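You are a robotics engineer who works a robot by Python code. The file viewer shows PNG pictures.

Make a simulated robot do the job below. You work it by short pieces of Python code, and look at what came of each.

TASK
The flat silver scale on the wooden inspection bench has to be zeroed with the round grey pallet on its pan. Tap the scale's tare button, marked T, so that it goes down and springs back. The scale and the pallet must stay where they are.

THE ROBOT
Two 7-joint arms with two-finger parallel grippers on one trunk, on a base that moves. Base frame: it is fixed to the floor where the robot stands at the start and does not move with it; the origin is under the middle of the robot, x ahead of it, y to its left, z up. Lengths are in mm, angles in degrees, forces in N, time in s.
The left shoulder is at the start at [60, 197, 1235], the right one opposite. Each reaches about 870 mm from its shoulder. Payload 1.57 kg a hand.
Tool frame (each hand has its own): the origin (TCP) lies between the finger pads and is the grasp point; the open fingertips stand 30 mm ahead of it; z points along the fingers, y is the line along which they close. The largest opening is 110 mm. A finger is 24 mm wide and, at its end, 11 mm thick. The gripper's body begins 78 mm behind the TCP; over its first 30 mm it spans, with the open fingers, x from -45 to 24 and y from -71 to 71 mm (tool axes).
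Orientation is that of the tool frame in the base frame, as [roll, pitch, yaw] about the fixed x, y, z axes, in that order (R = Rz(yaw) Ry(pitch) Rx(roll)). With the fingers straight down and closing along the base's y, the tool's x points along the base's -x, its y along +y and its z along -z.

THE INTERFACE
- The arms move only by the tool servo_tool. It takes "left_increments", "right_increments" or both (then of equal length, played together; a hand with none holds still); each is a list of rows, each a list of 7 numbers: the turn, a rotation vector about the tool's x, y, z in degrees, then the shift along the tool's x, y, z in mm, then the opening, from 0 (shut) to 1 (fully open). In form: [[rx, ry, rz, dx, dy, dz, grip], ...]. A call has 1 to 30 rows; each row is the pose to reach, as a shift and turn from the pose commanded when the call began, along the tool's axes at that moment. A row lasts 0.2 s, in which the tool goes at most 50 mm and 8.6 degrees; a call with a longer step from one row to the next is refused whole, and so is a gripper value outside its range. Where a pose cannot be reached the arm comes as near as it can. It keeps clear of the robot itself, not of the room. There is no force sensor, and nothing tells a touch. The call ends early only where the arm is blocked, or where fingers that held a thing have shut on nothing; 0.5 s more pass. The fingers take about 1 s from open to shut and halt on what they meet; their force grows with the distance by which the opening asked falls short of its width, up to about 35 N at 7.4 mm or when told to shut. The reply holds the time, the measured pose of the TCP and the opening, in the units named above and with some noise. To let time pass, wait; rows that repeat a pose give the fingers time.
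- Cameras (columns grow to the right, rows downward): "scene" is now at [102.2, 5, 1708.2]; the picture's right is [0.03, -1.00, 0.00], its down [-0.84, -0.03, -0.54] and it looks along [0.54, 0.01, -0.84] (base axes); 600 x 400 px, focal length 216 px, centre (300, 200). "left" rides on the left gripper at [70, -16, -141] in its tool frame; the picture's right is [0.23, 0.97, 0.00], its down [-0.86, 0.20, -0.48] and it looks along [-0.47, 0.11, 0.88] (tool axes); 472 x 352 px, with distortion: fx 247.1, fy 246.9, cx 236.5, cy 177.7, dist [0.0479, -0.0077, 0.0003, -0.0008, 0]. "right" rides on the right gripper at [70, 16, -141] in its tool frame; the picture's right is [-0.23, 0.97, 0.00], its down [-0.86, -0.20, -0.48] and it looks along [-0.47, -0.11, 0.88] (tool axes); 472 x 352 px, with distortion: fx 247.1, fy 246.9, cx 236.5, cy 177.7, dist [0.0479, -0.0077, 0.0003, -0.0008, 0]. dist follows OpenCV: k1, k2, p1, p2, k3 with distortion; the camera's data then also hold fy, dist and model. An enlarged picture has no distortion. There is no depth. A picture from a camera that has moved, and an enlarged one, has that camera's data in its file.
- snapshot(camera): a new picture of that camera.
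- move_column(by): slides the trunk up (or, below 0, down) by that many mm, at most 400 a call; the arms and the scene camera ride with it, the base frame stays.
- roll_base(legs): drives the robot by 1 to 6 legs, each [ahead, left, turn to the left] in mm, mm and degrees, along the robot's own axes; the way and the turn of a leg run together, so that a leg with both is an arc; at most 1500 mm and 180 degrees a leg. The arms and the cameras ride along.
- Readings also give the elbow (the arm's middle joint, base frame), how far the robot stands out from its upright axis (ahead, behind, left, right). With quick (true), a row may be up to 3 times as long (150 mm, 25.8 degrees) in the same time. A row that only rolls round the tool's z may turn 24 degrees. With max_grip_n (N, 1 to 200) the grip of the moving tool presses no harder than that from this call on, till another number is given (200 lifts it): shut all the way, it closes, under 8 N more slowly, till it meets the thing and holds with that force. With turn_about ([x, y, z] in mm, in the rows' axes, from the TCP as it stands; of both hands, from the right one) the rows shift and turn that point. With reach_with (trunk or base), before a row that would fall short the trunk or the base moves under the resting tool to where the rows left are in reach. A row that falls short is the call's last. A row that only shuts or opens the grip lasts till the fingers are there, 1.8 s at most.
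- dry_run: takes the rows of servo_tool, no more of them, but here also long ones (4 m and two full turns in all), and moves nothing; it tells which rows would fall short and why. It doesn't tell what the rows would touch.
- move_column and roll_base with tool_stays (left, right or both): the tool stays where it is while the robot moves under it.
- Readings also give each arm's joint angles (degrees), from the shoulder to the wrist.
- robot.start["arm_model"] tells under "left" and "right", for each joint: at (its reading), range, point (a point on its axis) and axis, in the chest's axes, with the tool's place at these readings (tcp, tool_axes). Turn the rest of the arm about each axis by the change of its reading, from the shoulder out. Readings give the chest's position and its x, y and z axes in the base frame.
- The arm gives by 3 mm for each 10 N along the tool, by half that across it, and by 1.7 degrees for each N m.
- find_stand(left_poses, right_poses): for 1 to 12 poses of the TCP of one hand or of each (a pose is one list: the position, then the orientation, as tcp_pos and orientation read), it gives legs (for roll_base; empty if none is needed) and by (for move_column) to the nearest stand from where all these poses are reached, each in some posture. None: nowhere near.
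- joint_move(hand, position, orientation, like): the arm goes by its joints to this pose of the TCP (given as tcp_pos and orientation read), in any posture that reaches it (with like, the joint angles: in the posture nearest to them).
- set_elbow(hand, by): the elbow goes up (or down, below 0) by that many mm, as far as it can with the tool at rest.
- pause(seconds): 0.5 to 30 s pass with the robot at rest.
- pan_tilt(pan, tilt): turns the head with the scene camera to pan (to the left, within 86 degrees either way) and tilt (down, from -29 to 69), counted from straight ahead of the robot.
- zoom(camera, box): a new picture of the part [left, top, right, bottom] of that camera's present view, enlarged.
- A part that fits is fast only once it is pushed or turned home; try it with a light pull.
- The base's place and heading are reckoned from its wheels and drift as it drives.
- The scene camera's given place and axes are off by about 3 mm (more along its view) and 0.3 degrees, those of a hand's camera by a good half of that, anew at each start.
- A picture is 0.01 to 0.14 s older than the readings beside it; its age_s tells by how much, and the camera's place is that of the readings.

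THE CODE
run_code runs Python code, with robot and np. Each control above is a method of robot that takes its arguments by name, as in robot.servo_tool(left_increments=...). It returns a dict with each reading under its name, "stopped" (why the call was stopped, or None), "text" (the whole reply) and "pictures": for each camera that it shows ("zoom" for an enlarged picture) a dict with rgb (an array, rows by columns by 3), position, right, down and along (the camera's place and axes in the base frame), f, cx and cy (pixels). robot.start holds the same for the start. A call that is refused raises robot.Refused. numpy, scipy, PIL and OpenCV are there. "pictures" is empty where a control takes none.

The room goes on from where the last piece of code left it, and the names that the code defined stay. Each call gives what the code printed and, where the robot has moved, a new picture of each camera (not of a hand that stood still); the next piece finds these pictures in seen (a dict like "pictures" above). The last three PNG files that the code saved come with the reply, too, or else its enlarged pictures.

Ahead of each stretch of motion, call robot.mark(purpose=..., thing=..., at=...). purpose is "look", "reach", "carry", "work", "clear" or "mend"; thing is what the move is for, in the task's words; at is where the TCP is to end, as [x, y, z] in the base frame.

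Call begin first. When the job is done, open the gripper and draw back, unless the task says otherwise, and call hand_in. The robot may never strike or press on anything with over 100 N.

Request:
begin()

```text
The code runs in /workdir/runs/start0.
t: 0.0
left_tcp_pos: [384.0, 491.7, 1129.6]
left_orientation: [-180.0, 0.1, -180.0]
left_finger_gap: 109.8
left_joint angles: [42.7, 22.8, 0.4, 98.9, -0.2, 58.3, -42.2]
left_elbow: [174.4, 300.2, 1506.1]
right_tcp_pos: [309.4, 46.0, 1148.3]
right_orientation: [-179.9, 0.0, 180.0]
right_finger_gap: 110.0
right_joint angles: [-39.2, 6.6, 5.5, 118.1, -0.8, 55.3, 45.1]
right_elbow: [115.2, -150.1, 1540.9]
trunk travel left (down, up): [-730.0, 260.0]
robot x, y, heading: [0.4, 1.8, -0.1]
stands out: [437.0, 290.0, 564.0, 290.0]
chest position: [0.4, 2.4, 1234.0]
chest axes: [[1.0, 0.0, -0.0015], [0.0, 1.0, -0.0017], [0.0015, 0.0017, 1.0]]
head pan, tilt: [1.6, 57.3]
at 0 s; pictures: scene, right, left
```

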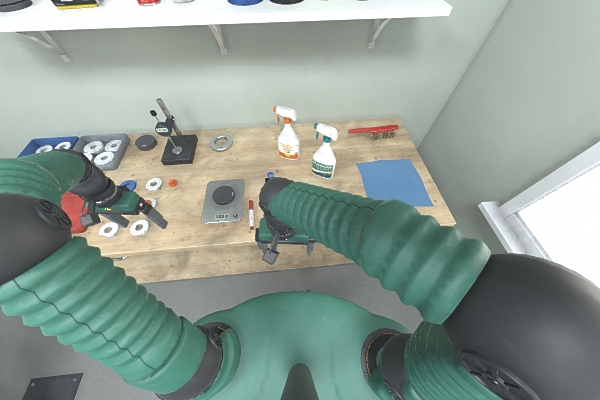

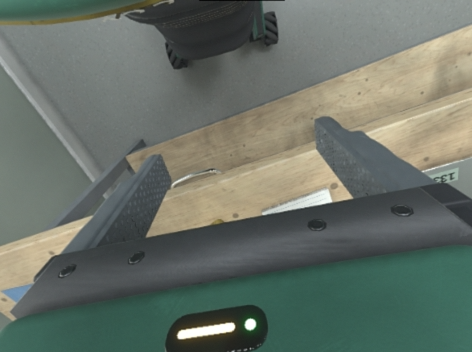

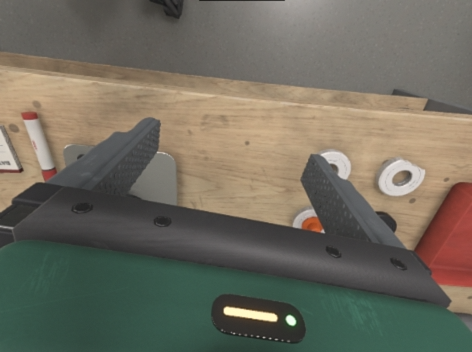

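```python
import json
from PIL import Image
print({k:(v if k not in('pictures',) else None) for k,v in robot.start.items()})
for c,p in robot.start['pictures'].items():
    print(c,{k:v for k,v in p.items() if k!='rgb'})
z1=robot.zoom(camera='scene',box=[180,165,280,235])
z2=robot.zoom(camera='scene',box=[199,192,249,228])
z3=robot.zoom(camera='right',box=[390,140,472,205])
print(z1['text'])
```

```text
{'stopped': None, 'text': 't: 0.0\nleft_tcp_pos: [384.0, 491.7, 1129.6]\nleft_orientation: [-180.0, 0.1, -180.0]\nleft_finger_gap: 109.8\nleft_joint angles: [42.7, 22.8, 0.4, 98.9, -0.2, 58.3, -42.2]\nleft_elbow: [174.4, 300.2, 1506.1]\nright_tcp_pos: [309.4, 46.0, 1148.3]\nright_orientation: [-179.9, 0.0, 180.0]\nright_finger_gap: 110.0\nright_joint angles: [-39.2, 6.6, 5.5, 118.1, -0.8, 55.3, 45.1]\nright_elbow: [115.2, -150.1, 1540.9]\ntrunk travel left (down, up): [-730.0, 260.0]\nrobot x, y, heading: [0.4, 1.8, -0.1]\nstands out: [437.0, 290.0, 564.0, 290.0]\nchest position: [0.4, 2.4, 1234.0]\nchest axes: [[1.0, 0.0, -0.0015], [0.0, 1.0, -0.0017], [0.0015, 0.0017, 1.0]]\nhead pan, tilt: [1.6, 57.3]', 't': 0.0, 'left_tcp_pos': [384.0, 491.7, 1129.6], 'left_orientation': [-180.0, 0.1, -180.0], 'left_finger_gap': 109.8, 'left_joint angles': [42.7, 22.8, 0.4, 98.9, -0.2, 58.3, -42.2], 'left_elbow': [174.4, 300.2, 1506.1], 'right_tcp_pos': [309.4, 46.0, 1148.3], 'right_orientation': [-179.9, 0.0, 180.0], 'right_finger_gap': 110.0, 'right_joint angles': [-39.2, 6.6, 5.5, 118.1, -0.8, 55.3, 45.1], 'right_elbow': [115.2, -150.1, 1540.9], 'trunk travel left (down, up)': [-730.0, 260.0], 'robot x, y, heading': [0.4, 1.8, -0.1], 'stands out': [437.0, 290.0, 564.0, 290.0], 'chest position': [0.4, 2.4, 1234.0], 'chest axes': [[1.0, 0.0, -0.0015], [0.0, 1.0, -0.0017], [0.0015, 0.0017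, 1.0]], 'head pan, tilt': [1.6, 57.3], 'pictures': None, 'arm_model': {'left': {'at': [42.73, 22.77, 0.44, 98.91, -0.22, 58.26, -42.21], 'range': [[-129.0, 129.0], [-18.0, 155.0], [-147.0, 147.0], [2.0, 147.0], [-164.0, 164.0], [-115.0, 115.0], [-172.0, 172.0]], 'point': [[58.3, 195.2, -98.6], [58.2, 195.0, 1.4], [84.5, 219.4, 87.4], [170.3, 298.1, 274.4], [246.4, 367.4, 252.9], [379.2, 487.9, 142.8], [379.3, 488.1, 72.8]], 'axis': [[-0.0015, -0.0017, 1.0], [-0.6786, 0.7345, 0.0003], [-0.2829, -0.261, -0.923], [-0.6733, 0.7394, -0.0027], [-0.631, -0.5727, 0.5233], [-0.6718, 0.7407, 0.0006], [-0.0021, -0.0027, 1.0]], 'slides': [False, False, False, False, False, False, False], 'tcp': [379.7, 488.5, -100.2], 'tool_axes': [[-1.0, 0.0001, -0.0021], [0.0, 1.0, 0.0027], [0.0021, 0.0027, -1.0]]}, 'right': {'at': [-39.17, 6.6, 5.5, 118.13, -0.81, 55.25, 45.1], 'range': [[-129.0, 129.0], [-18.0, 155.0], [-147.0, 147.0], [2.0, 147.0], [-164.0, 164.0], [-115.0, 115.0], [-172.0, 172.0]], 'point': [[58.3, -199.2, -99.3], [58.2, -199.3, 0.7], [66.3, -192.7, 93.3], [110.4, -152.5, 305.4], [182.6, -80.9, 278.4], [304.9, 41.8, 159.1], [305.1, 41.9, 89.1]], 'axis': [[0.0015, 0.0017, -1.0], [-0.6316, 0.7753, 0.0004], [0.0876, 0.0708, 0.9936], [-0.7026, 0.7115, 0.0112], [0.5815, 0.5831, -0.5673], [-0.7083, 0.7059, -0.0004], [0.0026, 0.002, -1.0]], 'slides': [False, False, False, False, False, False, False], 'tcp': [305.5, 42.3, -83.9], 'tool_axes': [[-1.0, 0.0001, -0.0026], [0.0001, 1.0, 0.002], [0.0026, 0.002, -1.0]]}}}
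scene {'position': array([ 102.2,    5. , 1708.2]), 'right': array([ 0.0286, -0.9996,  0.0017]), 'down': array([-0.8417, -0.025 , -0.5394]), 'along': array([ 0.5393,  0.014 , -0.842 ]), 'f': 216.1, 'cx': 300.0, 'cy': 200.0, 'age_s': 0.122}
right {'position': array([ 239.1,   63.3, 1289.6]), 'right': array([ 0.2279,  0.9737, -0.0011]), 'down': array([ 0.856 , -0.1998,  0.4769]), 'along': array([ 0.4642, -0.1095, -0.879 ]), 'f': 247.1, 'cx': 236.5, 'cy': 177.7, 'fy': 246.9, 'dist': array([ 0.0479, -0.0077,  0.0003, -0.0008,  0.    ]), 'model': 'radial', 'age_s': 0.121}
left {'position': array([ 314.6,  476.7, 1271.4]), 'right': array([-0.2272,  0.9739, -0.0013]), 'down': array([0.8555, 0.2002, 0.4775]), 'along': array([ 0.4653,  0.1074, -0.8786]), 'f': 247.1, 'cx': 236.5, 'cy': 177.7, 'fy': 246.9, 'dist': array([ 0.0479, -0.0077,  0.0003, -0.0008,  0.    ]), 'model': 'radial', 'age_s': 0.107}
5.72 times; it has an f, cx and cy of its own
at 0 s; pictures: 002_zoom.png, 003_zoom.png, 004_zoom.png
```

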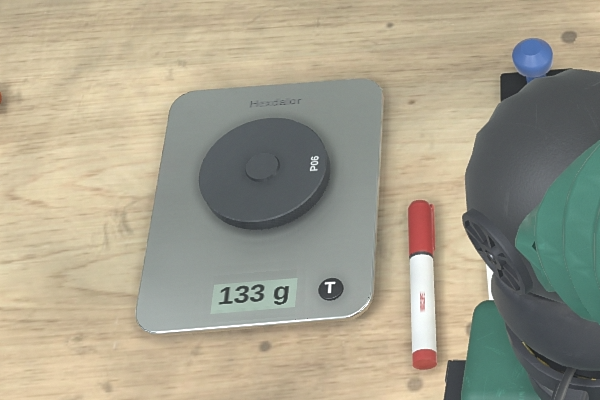

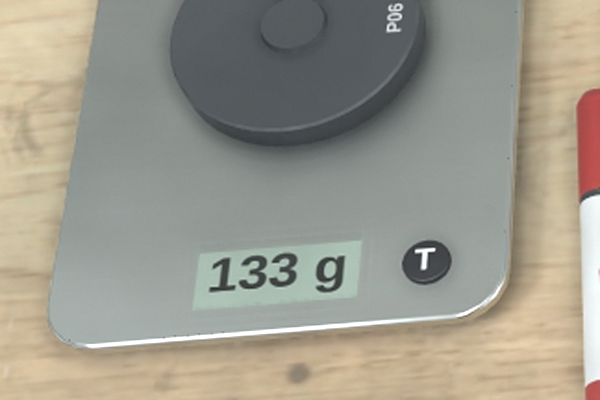

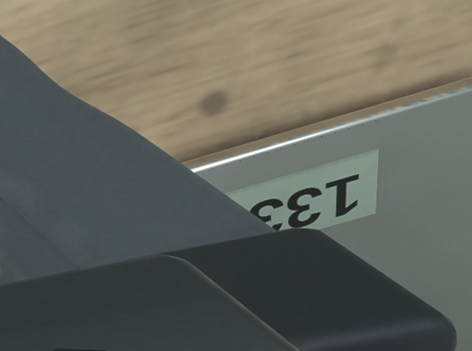

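```python
z4=robot.zoom(camera='left',box=[0,90,190,230])
z5=robot.zoom(camera='left',box=[40,125,120,185])
z6=robot.zoom(camera='left',box=[120,125,200,185])
for z in (z1,z2,z3,z4,z5,z6):
    print({k:(v if k!='rgb' else v.shape) for k,v in z['pictures']['zoom'].items()})
```

```text
{'position': array([ 102.2,    5. , 1708.2]), 'right': array([ 0.0286, -0.9996,  0.0017]), 'down': array([-0.8417, -0.025 , -0.5394]), 'along': array([ 0.5393,  0.014 , -0.842 ]), 'f': 1235.1, 'cx': 700.0, 'cy': 200.0, 'age_s': 0.122, 'rgb': (400, 600, 3)}
{'position': array([ 102.2,    5. , 1708.2]), 'right': array([ 0.0286, -0.9996,  0.0017]), 'down': array([-0.8417, -0.025 , -0.5394]), 'along': array([ 0.5393,  0.014 , -0.842 ]), 'f': 2401.6, 'cx': 1144.4, 'cy': 88.9, 'age_s': 0.122, 'rgb': (400, 600, 3)}
{'position': array([ 239.1,   63.3, 1289.6]), 'right': array([ 0.2279,  0.9737, -0.0011]), 'down': array([ 0.856 , -0.1998,  0.4769]), 'along': array([ 0.4642, -0.1095, -0.879 ]), 'f': 1353.3, 'cx': -802.0, 'cy': 203.4, 'age_s': 0.121, 'rgb': (351, 472, 3)}
{'position': array([ 314.6,  476.7, 1271.4]), 'right': array([-0.2272,  0.9739, -0.0013]), 'down': array([0.8555, 0.2002, 0.4775]), 'along': array([ 0.4653,  0.1074, -0.8786]), 'f': 622.5, 'cx': 581.1, 'cy': 219.4, 'age_s': 0.107, 'rgb': (351, 472, 3)}
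{'position': array([ 314.6,  476.7, 1271.4]), 'right': array([-0.2272,  0.9739, -0.0013]), 'down': array([0.8555, 0.2002, 0.4775]), 'along': array([ 0.4653,  0.1074, -0.8786]), 'f': 1461.5, 'cx': 1141.5, 'cy': 308.1, 'age_s': 0.107, 'rgb': (351, 472, 3)}
{'position': array([ 314.6,  476.7, 1271.4]), 'right': array([-0.2272,  0.9739, -0.0013]), 'down': array([0.8555, 0.2002, 0.4775]), 'along': array([ 0.4653,  0.1074, -0.8786]), 'f': 1448.0, 'cx': 680.1, 'cy': 308.1, 'age_s': 0.107, 'rgb': (351, 472, 3)}
at 0 s; pictures: 005_zoom.png, 006_zoom.png, 007_zoom.png
```

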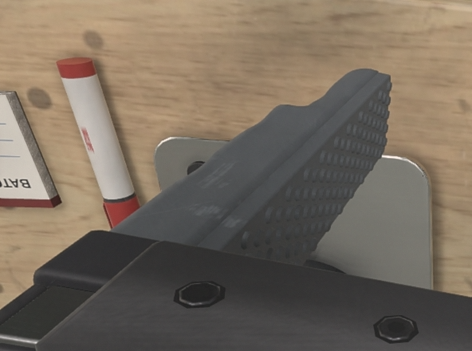

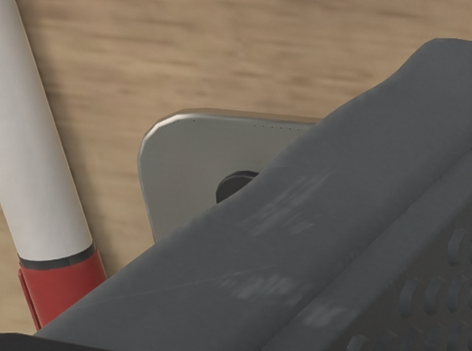

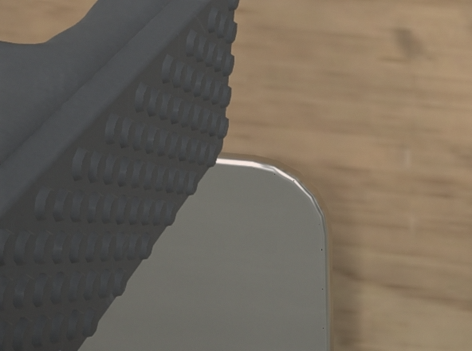

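```python
def ray(p,u,v):
    d=p['along']+p['right']*(u-p['cx'])/p['f']+p['down']*(v-p['cy'])/p.get('fy',p['f'])
    return np.array(p['position'],float),d/np.linalg.norm(d)
def tri(*rs):
    A=np.zeros((3,3));b=np.zeros(3)
    for o,d in rs:
        M=np.eye(3)-np.outer(d,d);A+=M;b+=M@o
    x=np.linalg.solve(A,b)
    return x.round(1),[round(float(np.linalg.norm(np.cross(x-o,d))),1) for o,d in rs]
def onz(r,z):
    o,d=r;return (o+d*(z-o[2])/d[2]).round(1)
def proj(p,X):
    d=np.array(X)-p['position'];z=d@p['along']
    return np.array([p['cx']+p['f']*(d@p['right'])/z,p['cy']+p['f']*(d@p['down'])/z]).round(1)
Z=lambda z:z['pictures']['zoom']
print('disp near left',tri(ray(Z(z2),192.5,310.5),ray(Z(z3),379,149)))
print('disp far left',tri(ray(Z(z2),199.5,254),ray(Z(z3),376,213)))
print('knot',tri(ray(Z(z2),299,373),ray(Z(z3),213,102)))
print('marker end',tri(ray(Z(z1),425,350),ray(Z(z4),78,76)))
print('marker ring',tri(ray(Z(z1),422,253),ray(Z(z5),58,264)))
print('button',tri(ray(Z(z2),426,260),ray(Z(z5),241,197)))
for z in (870,880,890,900): print(z,onz(ray(Z(z2),426,260),z), proj(Z(z5),onz(ray(Z(z2),426,260),z)))
```

```text
disp near left (array([491.9, 360.8, 931.4]), [2.3, 2.3])
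disp far left (array([515.8, 364.7, 930. ]), [2.4, 2.4])
knot (array([476.9, 324.5, 912.4]), [2.6, 2.6])
marker end (array([480.7, 210.4, 909.3]), [0.4, 0.4])
marker ring (array([561.1, 224.7, 909.1]), [0.3, 0.3])
button (array([521.6, 282.6, 922.2]), [0.5, 0.5])
870 [550.1 301.1 870. ] [403.1 224.5]
880 [544.8 297.6 880. ] [375.8 220.7]
890 [539.5 294.1 890. ] [346.8 216.7]
900 [534.1 290.5 900. ] [315.9 212.1]
at 0 s; pictures: none, as the robot has not moved
```

```python
from scipy.spatial.transform import Rotation as Rot
def Rof(r,h='left'): return Rot.from_euler('xyz',r[h+'_orientation'],degrees=True).as_matrix()
def rows_to(r,target,n,g0,g1,gn=None):
    R=Rof(r);d=R.T@(np.array(target,float)-np.array(r['left_tcp_pos']))
    gn=gn or n;rows=[]
    for i in range(1,n+1):
        s=i/n;s=s*s*(3-2*s)
        rows.append([0,0,0,*map(float,d*s),float(g0+(g1-g0)*min(1,i/gn))])
    return rows
tgt=[519,281,1000]
rows=rows_to(robot.start,tgt,9,1,0,6)
print(robot.dry_run(left_increments=rows)['text'])
robot.mark(purpose='reach',thing="the scale's tare button",at=tgt)
r1=robot.servo_tool(left_increments=rows)
print(r1['text'])
```

```text
every row is in reach
t: 2.3
left_tcp_pos: [517.0, 280.5, 999.9]
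left_orientation: [-179.9, 0.1, -179.9]
left_finger_gap: 0.0
left_joint angles: [13.0, 40.0, 3.5, 97.6, -3.2, 42.4, -7.9]
left_elbow: [281.7, 244.8, 1451.1]
right_tcp_pos: [309.6, 46.2, 1148.0]
right_orientation: [-179.9, -0.1, 180.0]
right_finger_gap: 110.0
right_joint angles: [-39.3, 6.7, 5.6, 118.0, -0.9, 55.3, 45.4]
right_elbow: [112.4, -149.5, 1541.4]
left joints allow a turn about the tool's z of: [200.0, -200.0]
trunk travel left (down, up): [-730.0, 260.0]
robot x, y, heading: [0.4, 1.8, -0.1]
stands out: [564.0, 290.0, 338.0, 290.0]
chest position: [2.5, 1.3, 1234.1]
chest axes: [[1.0, 0.0, -0.0019], [0.0, 1.0, -0.0011], [0.0019, 0.0011, 1.0]]
head pan, tilt: [1.6, 57.3]
at 2 s; pictures: scene, left
```

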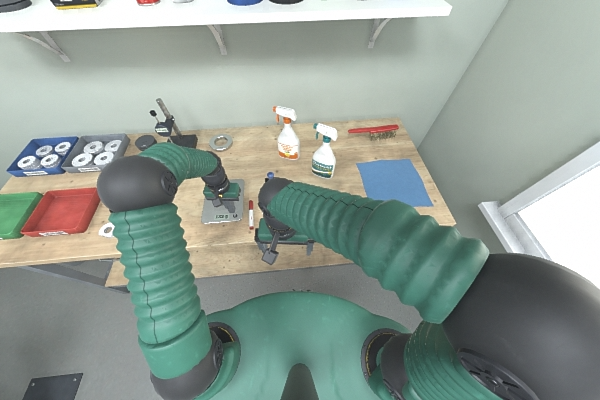

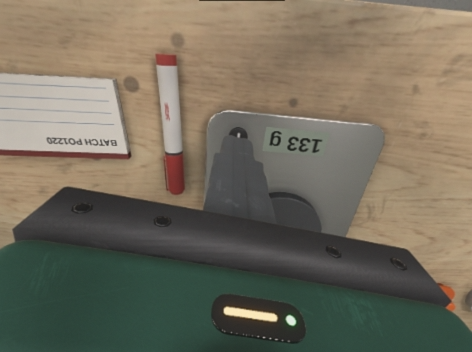

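```python
a1=robot.zoom(camera='left',box=[198,105,278,165])
a2=robot.zoom(camera='left',box=[250,95,340,162])
a3=robot.zoom(camera='scene',box=[199,192,249,228])
for z in (a1,a2,a3):
    print({k:(v if k!='rgb' else v.shape) for k,v in z['pictures']['zoom'].items()})
tip=np.array(r1['left_tcp_pos'])+Rof(r1)@[0,0,30]
print(tip,proj(Z(a1),tip),proj(Z(a3),tip))
```

```text
{'position': array([ 447.5,  263.8, 1143.9]), 'right': array([-0.2297,  0.9733, -0.0036]), 'down': array([0.8546, 0.2034, 0.4778]), 'along': array([ 0.4658,  0.1065, -0.8785]), 'f': 1449.9, 'cx': 227.0, 'cy': 425.4, 'age_s': 0.107, 'rgb': (351, 472, 3)}
{'position': array([ 447.5,  263.8, 1143.9]), 'right': array([-0.2297,  0.9733, -0.0036]), 'down': array([0.8546, 0.2034, 0.4778]), 'along': array([ 0.4658,  0.1065, -0.8785]), 'f': 1297.2, 'cx': -69.2, 'cy': 432.5, 'age_s': 0.107, 'rgb': (351, 472, 3)}
{'position': array([ 103. ,    3.8, 1708.2]), 'right': array([ 0.0286, -0.9996,  0.001 ]), 'down': array([-0.8419, -0.0246, -0.5391]), 'along': array([ 0.5389,  0.0145, -0.8422]), 'f': 2401.6, 'cx': 1144.4, 'cy': 88.9, 'age_s': 0.122, 'rgb': (400, 600, 3)}
[517.05245108 280.44773161 969.90009139] [233.6 267.9] [393.5 209.5]
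at 2 s; pictures: 011_zoom.png, 012_zoom.png, 013_zoom.png
```

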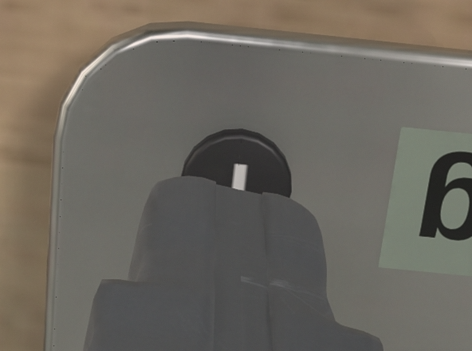

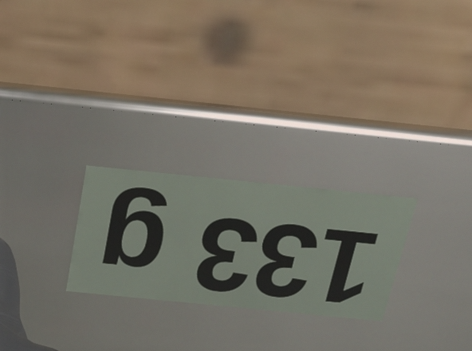

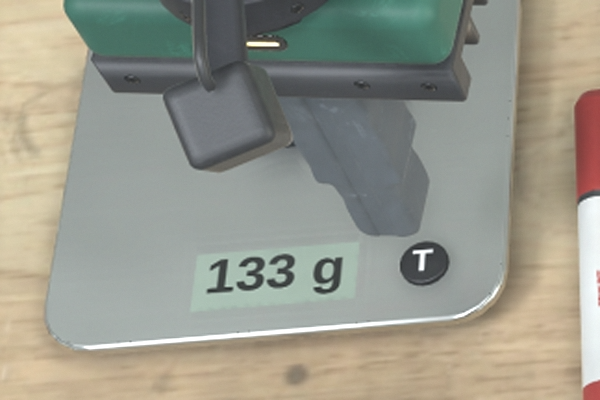

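```python
A1,A2,A3=Z(a1),Z(a2),Z(a3)
print('disp near right',tri(ray(A2,87,165),ray(A3,355,297)))
print('disp far right',tri(ray(A2,67,290),ray(A3,360,241)))
print('disp near left',tri(ray(A2,416,199),ray(A3,190,312)),tri(ray(A2,416,199),ray(Z(z3),379,149)))
print('1 foot',tri(ray(A2,378,234),ray(Z(z3),359,174)),tri(ray(A2,378,234),ray(A3,207,293)))
print('knot',tri(ray(A2,227,41),ray(Z(z3),213,102)),tri(ray(A2,227,41),ray(A3,296,375)))
print('button',tri(ray(A1,237,184),ray(A3,423.5,261)),tri(ray(A1,237,184),ray(Z(z5),239,198)))
for z in (924,926,928,930,932,934):
    b=onz(ray(A1,237,184),z);print(z,b,proj(A3,b),proj(Z(z5),b),np.linalg.norm(onz(ray(A1,182,180),z)-onz(ray(A1,292,190),z)))
# fingertip
print('tip near edge',tri(ray(A1,240,188),ray(A3,392,236)))
for z in (966,970,974): print(onz(ray(A1,240,188),z),onz(ray(A1,160,182),z),onz(ray(A1,315,212),z))
def crop(p,box,s,name):
    im=Image.fromarray(p['rgb']).crop(box);im=im.resize((im.width*s,im.height*s),Image.BICUBIC);im.save(name)
crop(Z(z5),(200,155,280,220),8,'c1.png')
crop(A1,(165,110,315,220),4,'c2.png')
crop(A3,(385,230,465,295),8,'c3.png')
```

```text
disp near right (array([507. , 305.3, 921.6]), [0.2, 0.2])
disp far right (array([530.5, 308.4, 921.3]), [0.1, 0.1])
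disp near left (array([500.2, 365.3, 919. ]), [0.4, 0.4]) (array([497.5, 366.1, 922.2]), [3.2, 3.2])
1 foot (array([505.1, 361.8, 922.4]), [3.0, 3.0]) (array([507.5, 360.5, 920.3]), [0.3, 0.3])
knot (array([482. , 329. , 903.3]), [3.2, 3.2]) (array([484. , 327.4, 902.3]), [0.5, 0.5])
button (array([521.2, 282. , 924.3]), [0.1, 0.1]) (array([521.8, 282.1, 922. ]), [0.3, 0.3])
924 [521.4 282.  924. ] [424.1 260.7] [234.5 200.8] 17.47970251463109
926 [520.7 281.8 926. ] [423.  259.8] [229.3 201.4] 17.366634676873915
928 [520.  281.7 928. ] [421.5 258.9] [224.5 202.1] 17.168575945604804
930 [519.4 281.5 930. ] [420.4 257.7] [219.2 203.1] 17.055790805471304
932 [518.7 281.3 932. ] [419.2 256.8] [213.9 203.7] 16.956709586473437
934 [518.  281.2 934. ] [417.7 255.9] [208.8 204.5] 16.659531806146287
tip near edge (array([506.2, 278.7, 970.2]), [0.0, 0.0])
[507.7 279.  966. ] [509.3 268.9 966. ] [508.6 289.2 966. ]
[506.4 278.7 970. ] [507.9 268.8 970. ] [507.2 288.7 970. ]
[505.  278.3 974. ] [506.5 268.7 974. ] [505.9 288.1 974. ]
at 2 s; pictures: c1.png, c2.png, c3.png
```

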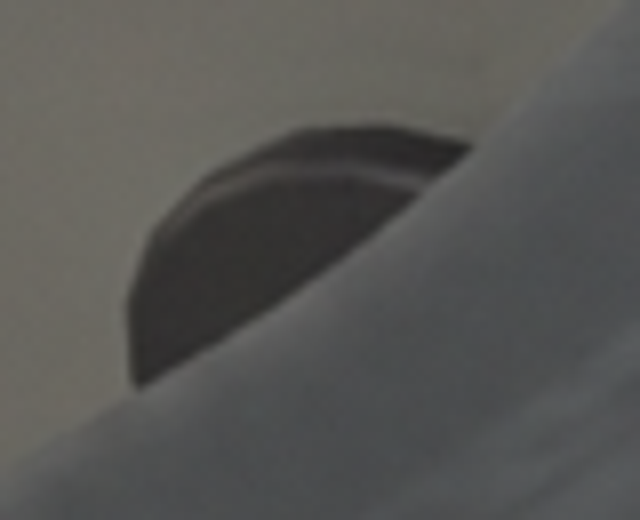

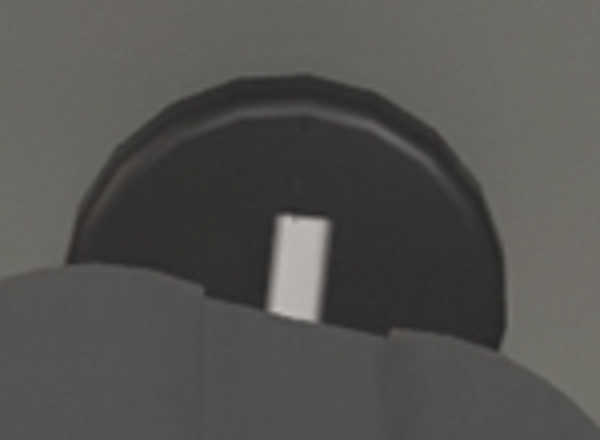

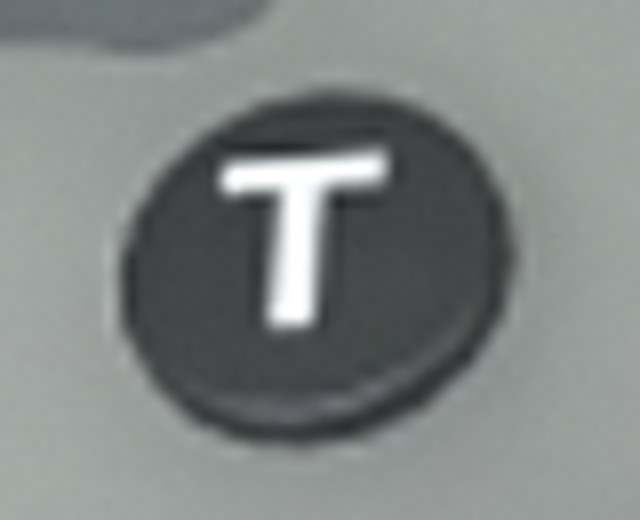

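```python
import cv2
for i in range(4):
    s=robot.snapshot(camera='left');p=s['pictures']['left'];print(p['position'],p['along'],s.get('left_tcp_pos'))
def rect(p,z,x0=470,x1=580,y0=200,y1=420,s=4):
    xs=np.arange(x1,x0,-1/s);ys=np.arange(y1,y0,-1/s)
    Y,X=np.meshgrid(ys,xs);P=np.stack([X,Y,np.full_like(X,z)],-1)-p['position']
    w=P@p['along'];u=p['cx']+p['f']*(P@p['right'])/w;v=p['cy']+p['f']*(P@p['down'])/w
    return cv2.remap(p['rgb'],(u-.5).astype('f4'),(v-.5).astype('f4'),cv2.INTER_CUBIC)
ims=[rect(p,923,490,545,250,310,8) for p in (Z(z5),A1,A3,Z(z2))]
for im in ims:
    for x in range(490,545,10): cv2.line(im,(0,(545-x)*8),(im.shape[1],(545-x)*8),(255,255,0),1)
    for y in range(250,310,10): cv2.line(im,((310-y)*8,0),((310-y)*8,im.shape[0]),(255,255,0),1)
Image.fromarray(np.vstack([np.hstack(ims[:2]),np.hstack(ims[2:])])).save('rect.png')
```

```text
[ 447.5  263.8 1143.9] [ 0.4658  0.1065 -0.8785] None
[ 447.5  263.8 1143.9] [ 0.4658  0.1065 -0.8785] None
[ 447.5  263.8 1143.9] [ 0.4658  0.1065 -0.8785] None
[ 447.5  263.8 1143.9] [ 0.4658  0.1065 -0.8785] None
at 2 s; pictures: rect.png
```

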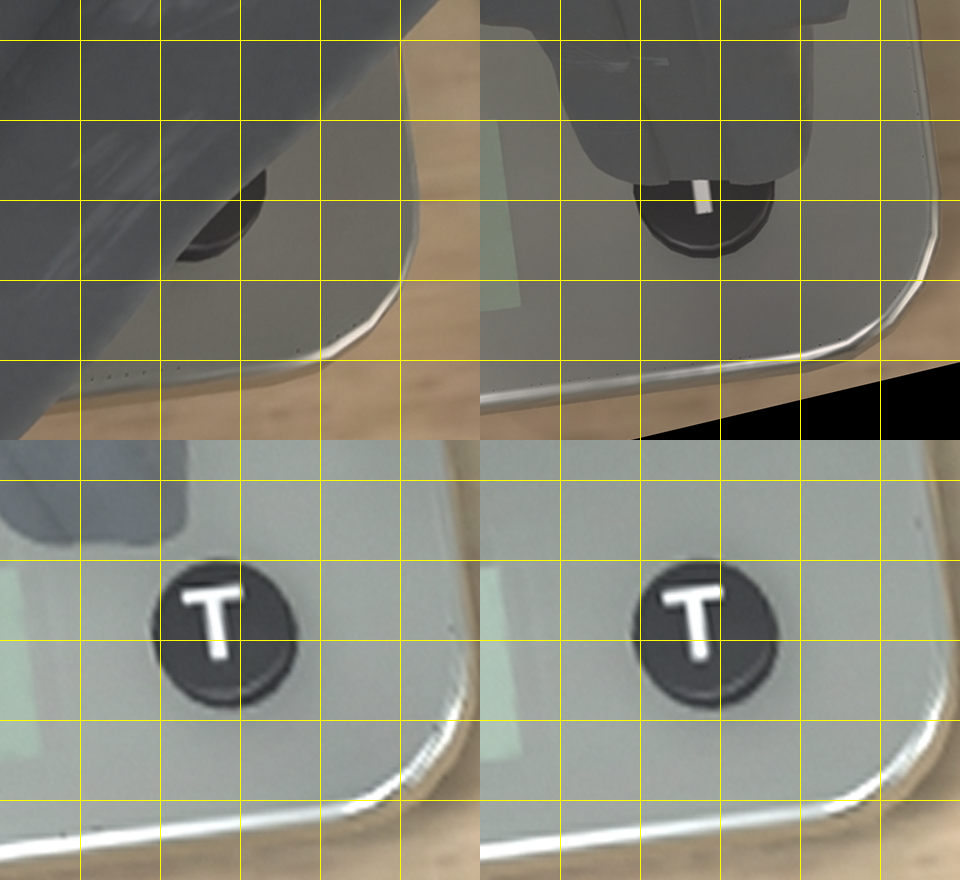

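```python
def rows_pts(r,pts,gs):
    R=Rof(r);p0=np.array(r['left_tcp_pos'])
    return [[0,0,0,*map(float,R.T@(np.array(p,float)-p0)),float(g)] for p,g in zip(pts,gs)]
pts=[[518.5,281.7,992],[520.3,283,977],[521,283.4,964],[521,283.4,957],[521,283.4,953.5],[521,283.4,951]]
robot.mark(purpose='work',thing="the scale's tare button",at=pts[-1])
r2=robot.servo_tool(left_increments=rows_pts(r1,pts,[0]*6))
print(r2['text'])
b1=robot.zoom(camera='left',box=[185,90,365,225])
b2=robot.zoom(camera='left',box=[198,105,278,165])
b3=robot.zoom(camera='scene',box=[199,192,249,228])
```

```text
t: 4.7
left_tcp_pos: [519.4, 284.8, 951.7]
left_orientation: [-179.9, 0.0, -179.9]
left_finger_gap: 0.0
left_joint angles: [12.8, 46.7, 3.0, 96.0, -3.5, 37.3, -7.9]
left_elbow: [306.9, 249.9, 1419.8]
right_tcp_pos: [309.6, 46.0, 1148.0]
right_orientation: [-179.9, -0.1, 180.0]
right_finger_gap: 110.0
right_joint angles: [-39.3, 6.7, 5.6, 118.0, -0.9, 55.3, 45.3]
right_elbow: [112.4, -149.5, 1541.4]
left joints allow a turn about the tool's z of: [200.0, -170.0]
trunk travel left (down, up): [-730.0, 260.0]
robot x, y, heading: [0.4, 1.8, -0.1]
stands out: [569.0, 290.0, 340.0, 290.0]
chest position: [2.5, 1.3, 1234.0]
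chest axes: [[1.0, 0.0, -0.0019], [0.0, 1.0, -0.001], [0.0019, 0.001, 1.0]]
head pan, tilt: [1.6, 57.3]
at 5 s; pictures: scene, left, 019_zoom.png, 020_zoom.png, 021_zoom.png
```

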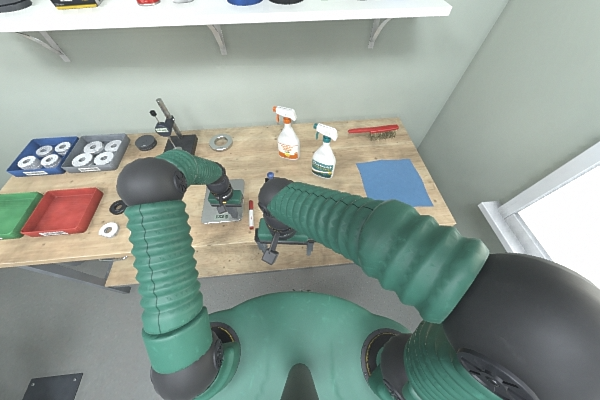

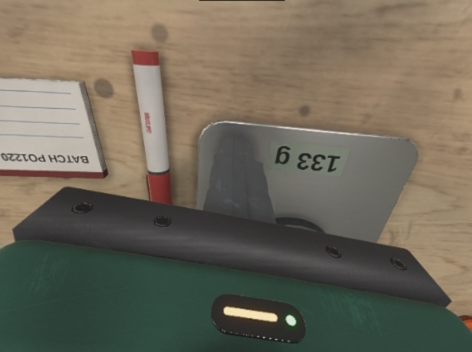

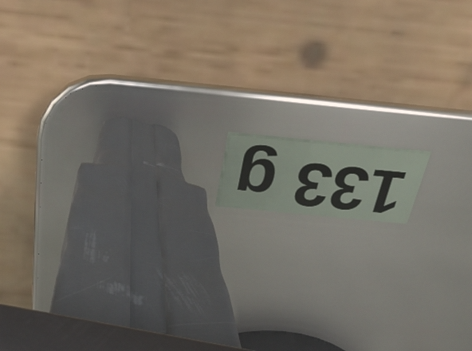

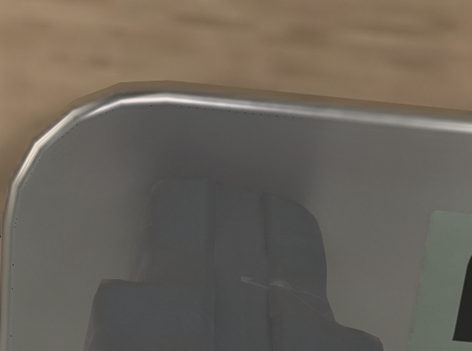

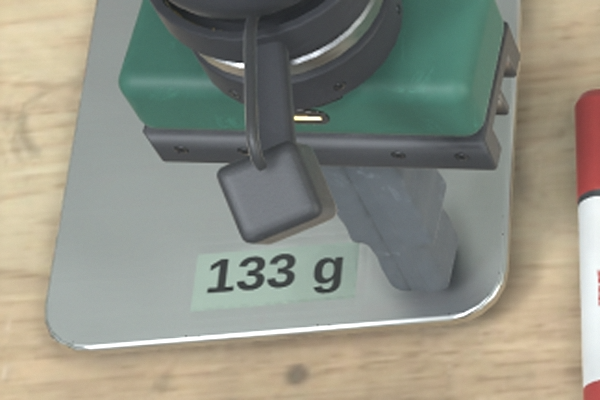

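```python
B1,B2,B3=Z(b1),Z(b2),Z(b3)
b4=robot.zoom(camera='left',box=[262,115,357,186]);B4=Z(b4)
print(B1['position'],B1['along'])
print('near right',tri(ray(B2,431,210),ray(B3,355,297)),tri(ray(B2,431,210),ray(A1,401,127)))
print('far right',tri(ray(B1,217,205),ray(B3,360,241)),tri(ray(B1,217,205),ray(A2,67,290)))
print('near left',tri(ray(B1,431,151),ray(B3,190,312)),tri(ray(B1,431,151),ray(A2,416,199)),tri(ray(B1,431,151),ray(Z(z3),379,149)))
print('tip',tri(ray(B2,240,188),ray(B3,420,290)))
from scipy.optimize import minimize
def g(im): 
    a=cv2.cvtColor(im,cv2.COLOR_RGB2GRAY).astype('f4');a=cv2.GaussianBlur(a,(0,0),3);return (a-a.mean())/a.std()
for z in (912,915,918,921,924):
    ref=g(rect(B4,z,500,533,302,368,8));out=[]
    for p in (A2,B3,A3):
        W=np.eye(2,3,dtype='f4')
        im=g(rect(p,z,500,533,302,368,8))
        sh,_=cv2.phaseCorrelate(ref.copy(),im.copy());W[:,2]=sh
        try:
            cc,W=cv2.findTransformECC(ref,im,W,cv2.MOTION_AFFINE,(3,200,1e-6),None,5)
            c=np.array([ref.shape[1]/2,ref.shape[0]/2]);out.append((round(cc,2),round(float(W[0,0]),4),((W[:,:2]@c+W[:,2]-c)/8).round(2)))
        except Exception as e: out.append(None)
    print(z,out)
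ims=[rect(p,921,490,545,250,310,8) for p in (B2,B3)]
ims[0]=np.clip(ims[0].astype(float)*1.8,0,255).astype('u1')
Image.fromarray(np.hstack(ims)).save('rect.png')
```

```text
[ 451.4  266.6 1094.7] [ 0.4628  0.1073 -0.8799]
near right (array([506.7, 305.5, 921.6]), [0.1, 0.1]) (array([507.3, 305.6, 920.3]), [0.4, 0.4])
far right (array([531.2, 309.7, 919. ]), [0.5, 0.5]) (array([531.6, 309.6, 917.7]), [0.7, 0.7])
near left (array([499.3, 364.9, 920.4]), [0.3, 0.3]) (array([498.9, 363.3, 922.6]), [0.4, 0.4]) (array([497.9, 367.4, 920.6]), [2.9, 2.9])
tip (array([508.6, 281.2, 924.5]), [0.3, 0.3])
912 [(0.93, 0.9968, array([ 1.06, -0.  ])), (0.93, 0.975, array([-0.33, -1.67])), (0.87, 0.9713, array([-0.47, -1.51]))]
915 [(0.93, 0.9998, array([ 0.84, -0.18])), (0.92, 0.9875, array([-0.18, -1.14])), (0.88, 0.9838, array([-0.31, -1.01]))]
918 [(0.9, 1.0032, array([ 0.62, -0.32])), (0.89, 0.9997, array([-0.07, -0.6 ])), (0.88, 0.9966, array([-0.19, -0.53]))]
921 [(0.87, 1.0063, array([ 0.41, -0.37])), (0.86, 1.0122, array([ 0.01, -0.09])), (0.9, 1.0099, array([-0.09, -0.09]))]
924 [(0.87, 1.0098, array([ 0.19, -0.38])), (0.79, 1.0252, array([0.04, 0.4 ])), (0.89, 1.0236, array([-0.03,  0.32]))]
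at 5 s; pictures: rect.png
```

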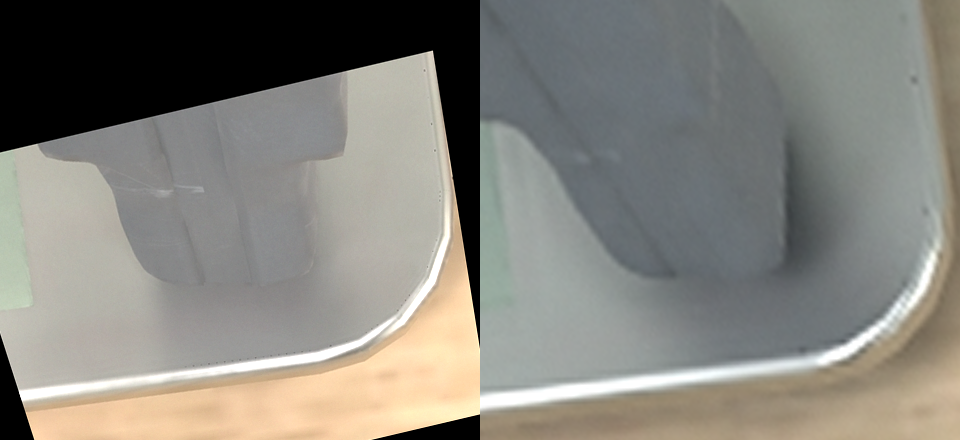

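```python
robot.mark(purpose='work',thing="the scale's tare button",at=[520,284,947])
r3=robot.servo_tool(left_increments=[[0,0,0,0,0,2.2,0],[0,0,0,0,0,4,0]])
print(r3['text'])
c1=robot.zoom(camera='left',box=[185,90,365,225])
c2=robot.zoom(camera='left',box=[198,105,278,165])
c3=robot.zoom(camera='scene',box=[199,192,249,228])
print(Z(c1)['position'])
```

```text
t: 5.5
left_tcp_pos: [520.3, 282.7, 948.9]
left_orientation: [-179.9, 0.0, -179.9]
left_finger_gap: 0.0
left_joint angles: [12.9, 47.3, 3.0, 95.6, -3.5, 37.2, -7.9]
left_elbow: [307.7, 253.3, 1419.7]
right_tcp_pos: [309.1, 46.0, 1148.2]
right_orientation: [-179.9, 0.0, 180.0]
right_finger_gap: 110.0
right_joint angles: [-39.3, 6.7, 5.6, 118.0, -0.9, 55.3, 45.3]
right_elbow: [112.4, -149.5, 1541.4]
left joints allow a turn about the tool's z of: [200.0, -170.0]
trunk travel left (down, up): [-730.0, 260.0]
robot x, y, heading: [0.4, 1.8, -0.1]
stands out: [569.0, 290.0, 341.0, 290.0]
chest position: [2.2, 0.5, 1233.9]
chest axes: [[1.0, 0.0, -0.0014], [0.0, 1.0, -0.0009], [0.0014, 0.0009, 1.0]]
head pan, tilt: [1.6, 57.3]
[ 452.3  268.6 1090.2]
at 6 s; pictures: scene, left, 025_zoom.png, 026_zoom.png, 027_zoom.png
```

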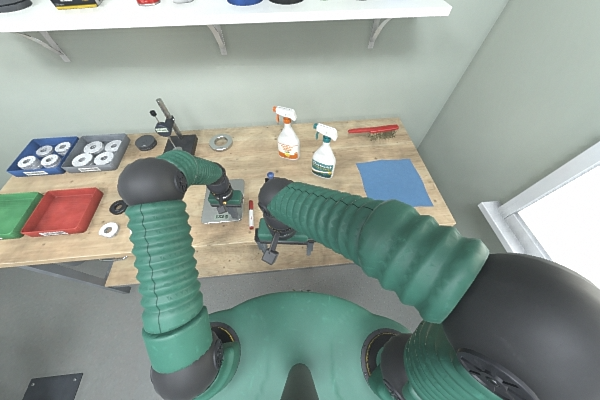

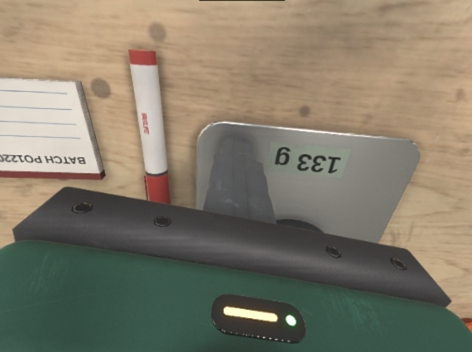

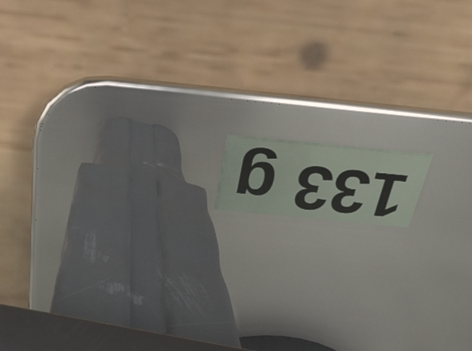

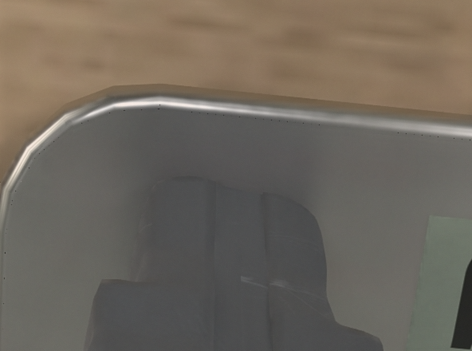

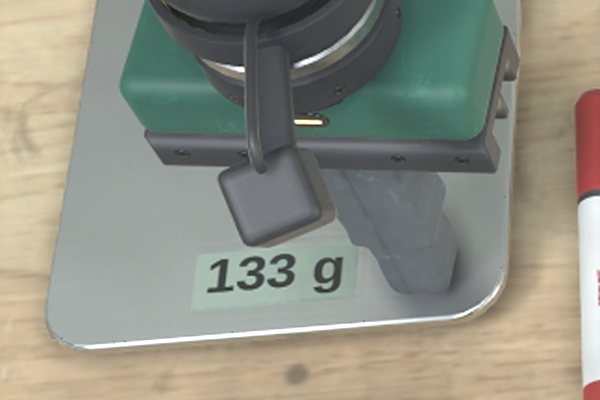

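```python
C1,C2,C3=Z(c1),Z(c2),Z(c3)
gr=lambda p:cv2.GaussianBlur(cv2.cvtColor(p['rgb'],cv2.COLOR_RGB2GRAY).astype('f4'),(0,0),1.2)
m=np.zeros((400,600),'u1');m[60:160,150:490]=255
W=np.array([[1,0,0],[0,1,3]],'f4')
cc,W=cv2.findTransformECC(gr(B3),gr(C3),W,cv2.MOTION_TRANSLATION,(3,200,1e-6),m,5);print('scene hand shift',cc,W[:,2])
m=np.zeros((400,600),'u1');m[262:395,40:350]=255
W=np.eye(2,3,dtype='f4')
cc,W=cv2.findTransformECC(gr(B3),gr(C3),W,cv2.MOTION_TRANSLATION,(3,200,1e-6),m,5);print('scene scale shift',cc,W[:,2])
print('per 10 mm down',proj(B3,[496,283,1020])-proj(B3,[496,283,1030]))
# hand camera: fit a 3D translation on the pan plane
from scipy.optimize import least_squares
def fit(P,Q,z=919,t0=(0,0,-3)):
    xs=np.arange(494,533,.4);ys=np.arange(300,366,.4);X,Y=np.meshgrid(xs,ys)
    pts=np.stack([X.ravel(),Y.ravel(),np.full(X.size,z)],1)
    xs=np.arange(496,535,.4);ys=np.arange(251,266,.4);X,Y=np.meshgrid(xs,ys)
    pts=np.vstack([pts,np.stack([X.ravel(),Y.ravel(),np.full(X.size,z)],1)])
    from scipy.ndimage import map_coordinates as mc
    def samp(img,t):
        D=pts-P['position']-t;w=D@P['along']
        return mc(img,[P['cy']+P['f']*(D@P['down'])/w,P['cx']+P['f']*(D@P['right'])/w],order=1)
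    a=samp(gr(P),np.zeros(3));q=gr(Q)
    return least_squares(lambda t:samp(q,t[:3])*t[3]+t[4]-a,[*t0,1,0],diff_step=None,loss='soft_l1',f_scale=5).x
print(fit(B1,C1))
print('tip',tri(ray(C2,240,188),ray(C3,421,293.5)),'disp',tri(ray(C2,429,216),ray(C3,355,297)))
```

```text
scene hand shift 0.9932921540025544 [0.6381189 3.8018425]
scene scale shift 0.999542431412908 [-0.03336509 -0.15049371]
per 10 mm down [ 8.6 15.3]
[ 0.10638191  0.63070146 -2.74782449  0.98728816  0.39186212]
tip (array([510.8, 283.3, 916.9]), [0.4, 0.4]) disp (array([508.6, 307.2, 917.4]), [0.2, 0.2])
at 6 s; pictures: none, as the robot has not moved
```

```python
robot.mark(purpose='clear',thing="the scale's tare button",at=[520,283,1097])
dz=[1.5,0,-12,-40,-78,-114,-140,-150];gs=[0,0,0,.1,.4,.7,1,1]
r4=robot.servo_tool(left_increments=[[0,0,0,0,0,d,g_] for d,g_ in zip(dz,gs)])
print(r4['text'])
d1=robot.zoom(camera='scene',box=[180,165,280,235])
d2=robot.zoom(camera='scene',box=[199,192,249,228])
d3=robot.zoom(camera='left',box=[205,55,315,137])
```

```text
t: 7.5
left_tcp_pos: [521.2, 282.9, 1099.4]
left_orientation: [-179.7, 0.0, -179.9]
left_finger_gap: 109.8
left_joint angles: [13.5, 30.5, 3.9, 92.9, -2.1, 56.6, -8.9]
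left_elbow: [243.4, 237.2, 1484.3]
right_tcp_pos: [309.6, 46.1, 1148.0]
right_orientation: [-179.9, -0.1, 180.0]
right_finger_gap: 110.0
right_joint angles: [-39.3, 6.8, 5.6, 117.9, -0.9, 55.4, 45.3]
right_elbow: [112.4, -149.5, 1541.4]
left joints allow a turn about the tool's z of: [200.0, -210.0]
trunk travel left (down, up): [-730.0, 260.0]
robot x, y, heading: [0.4, 1.8, -0.1]
stands out: [566.0, 290.0, 355.0, 290.0]
chest position: [2.5, 0.5, 1233.8]
chest axes: [[1.0, 0.0, -0.0017], [0.0, 1.0, -0.001], [0.0017, 0.001, 1.0]]
head pan, tilt: [1.6, 57.3]
at 7 s; pictures: scene, left, 030_zoom.png, 031_zoom.png, 032_zoom.png
```

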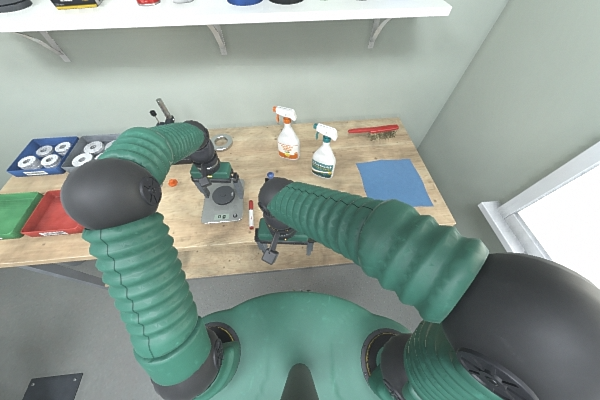

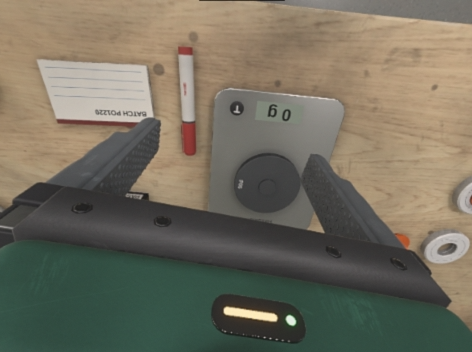

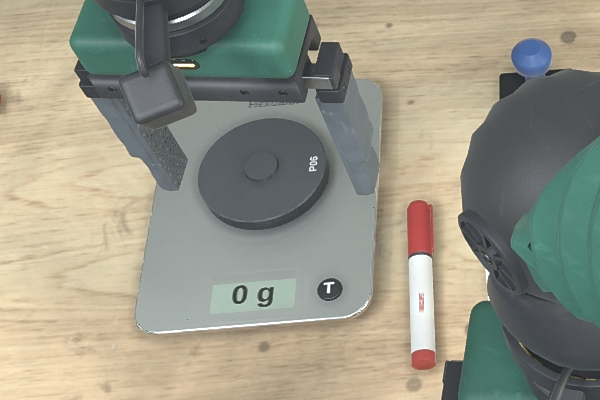

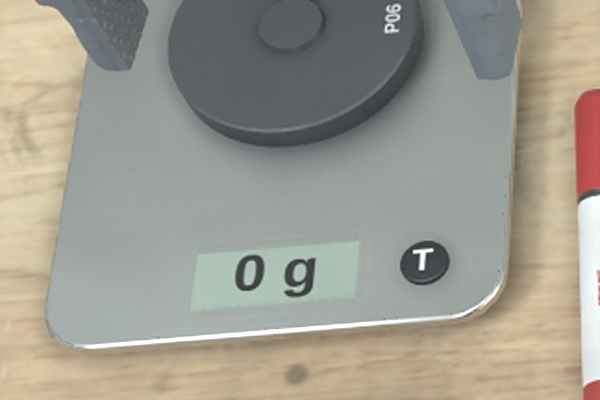

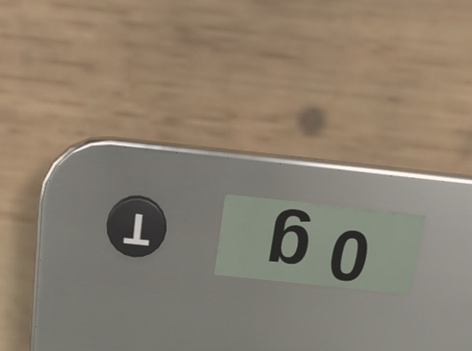

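Request:
hand_in()

```text
Handed in.
```

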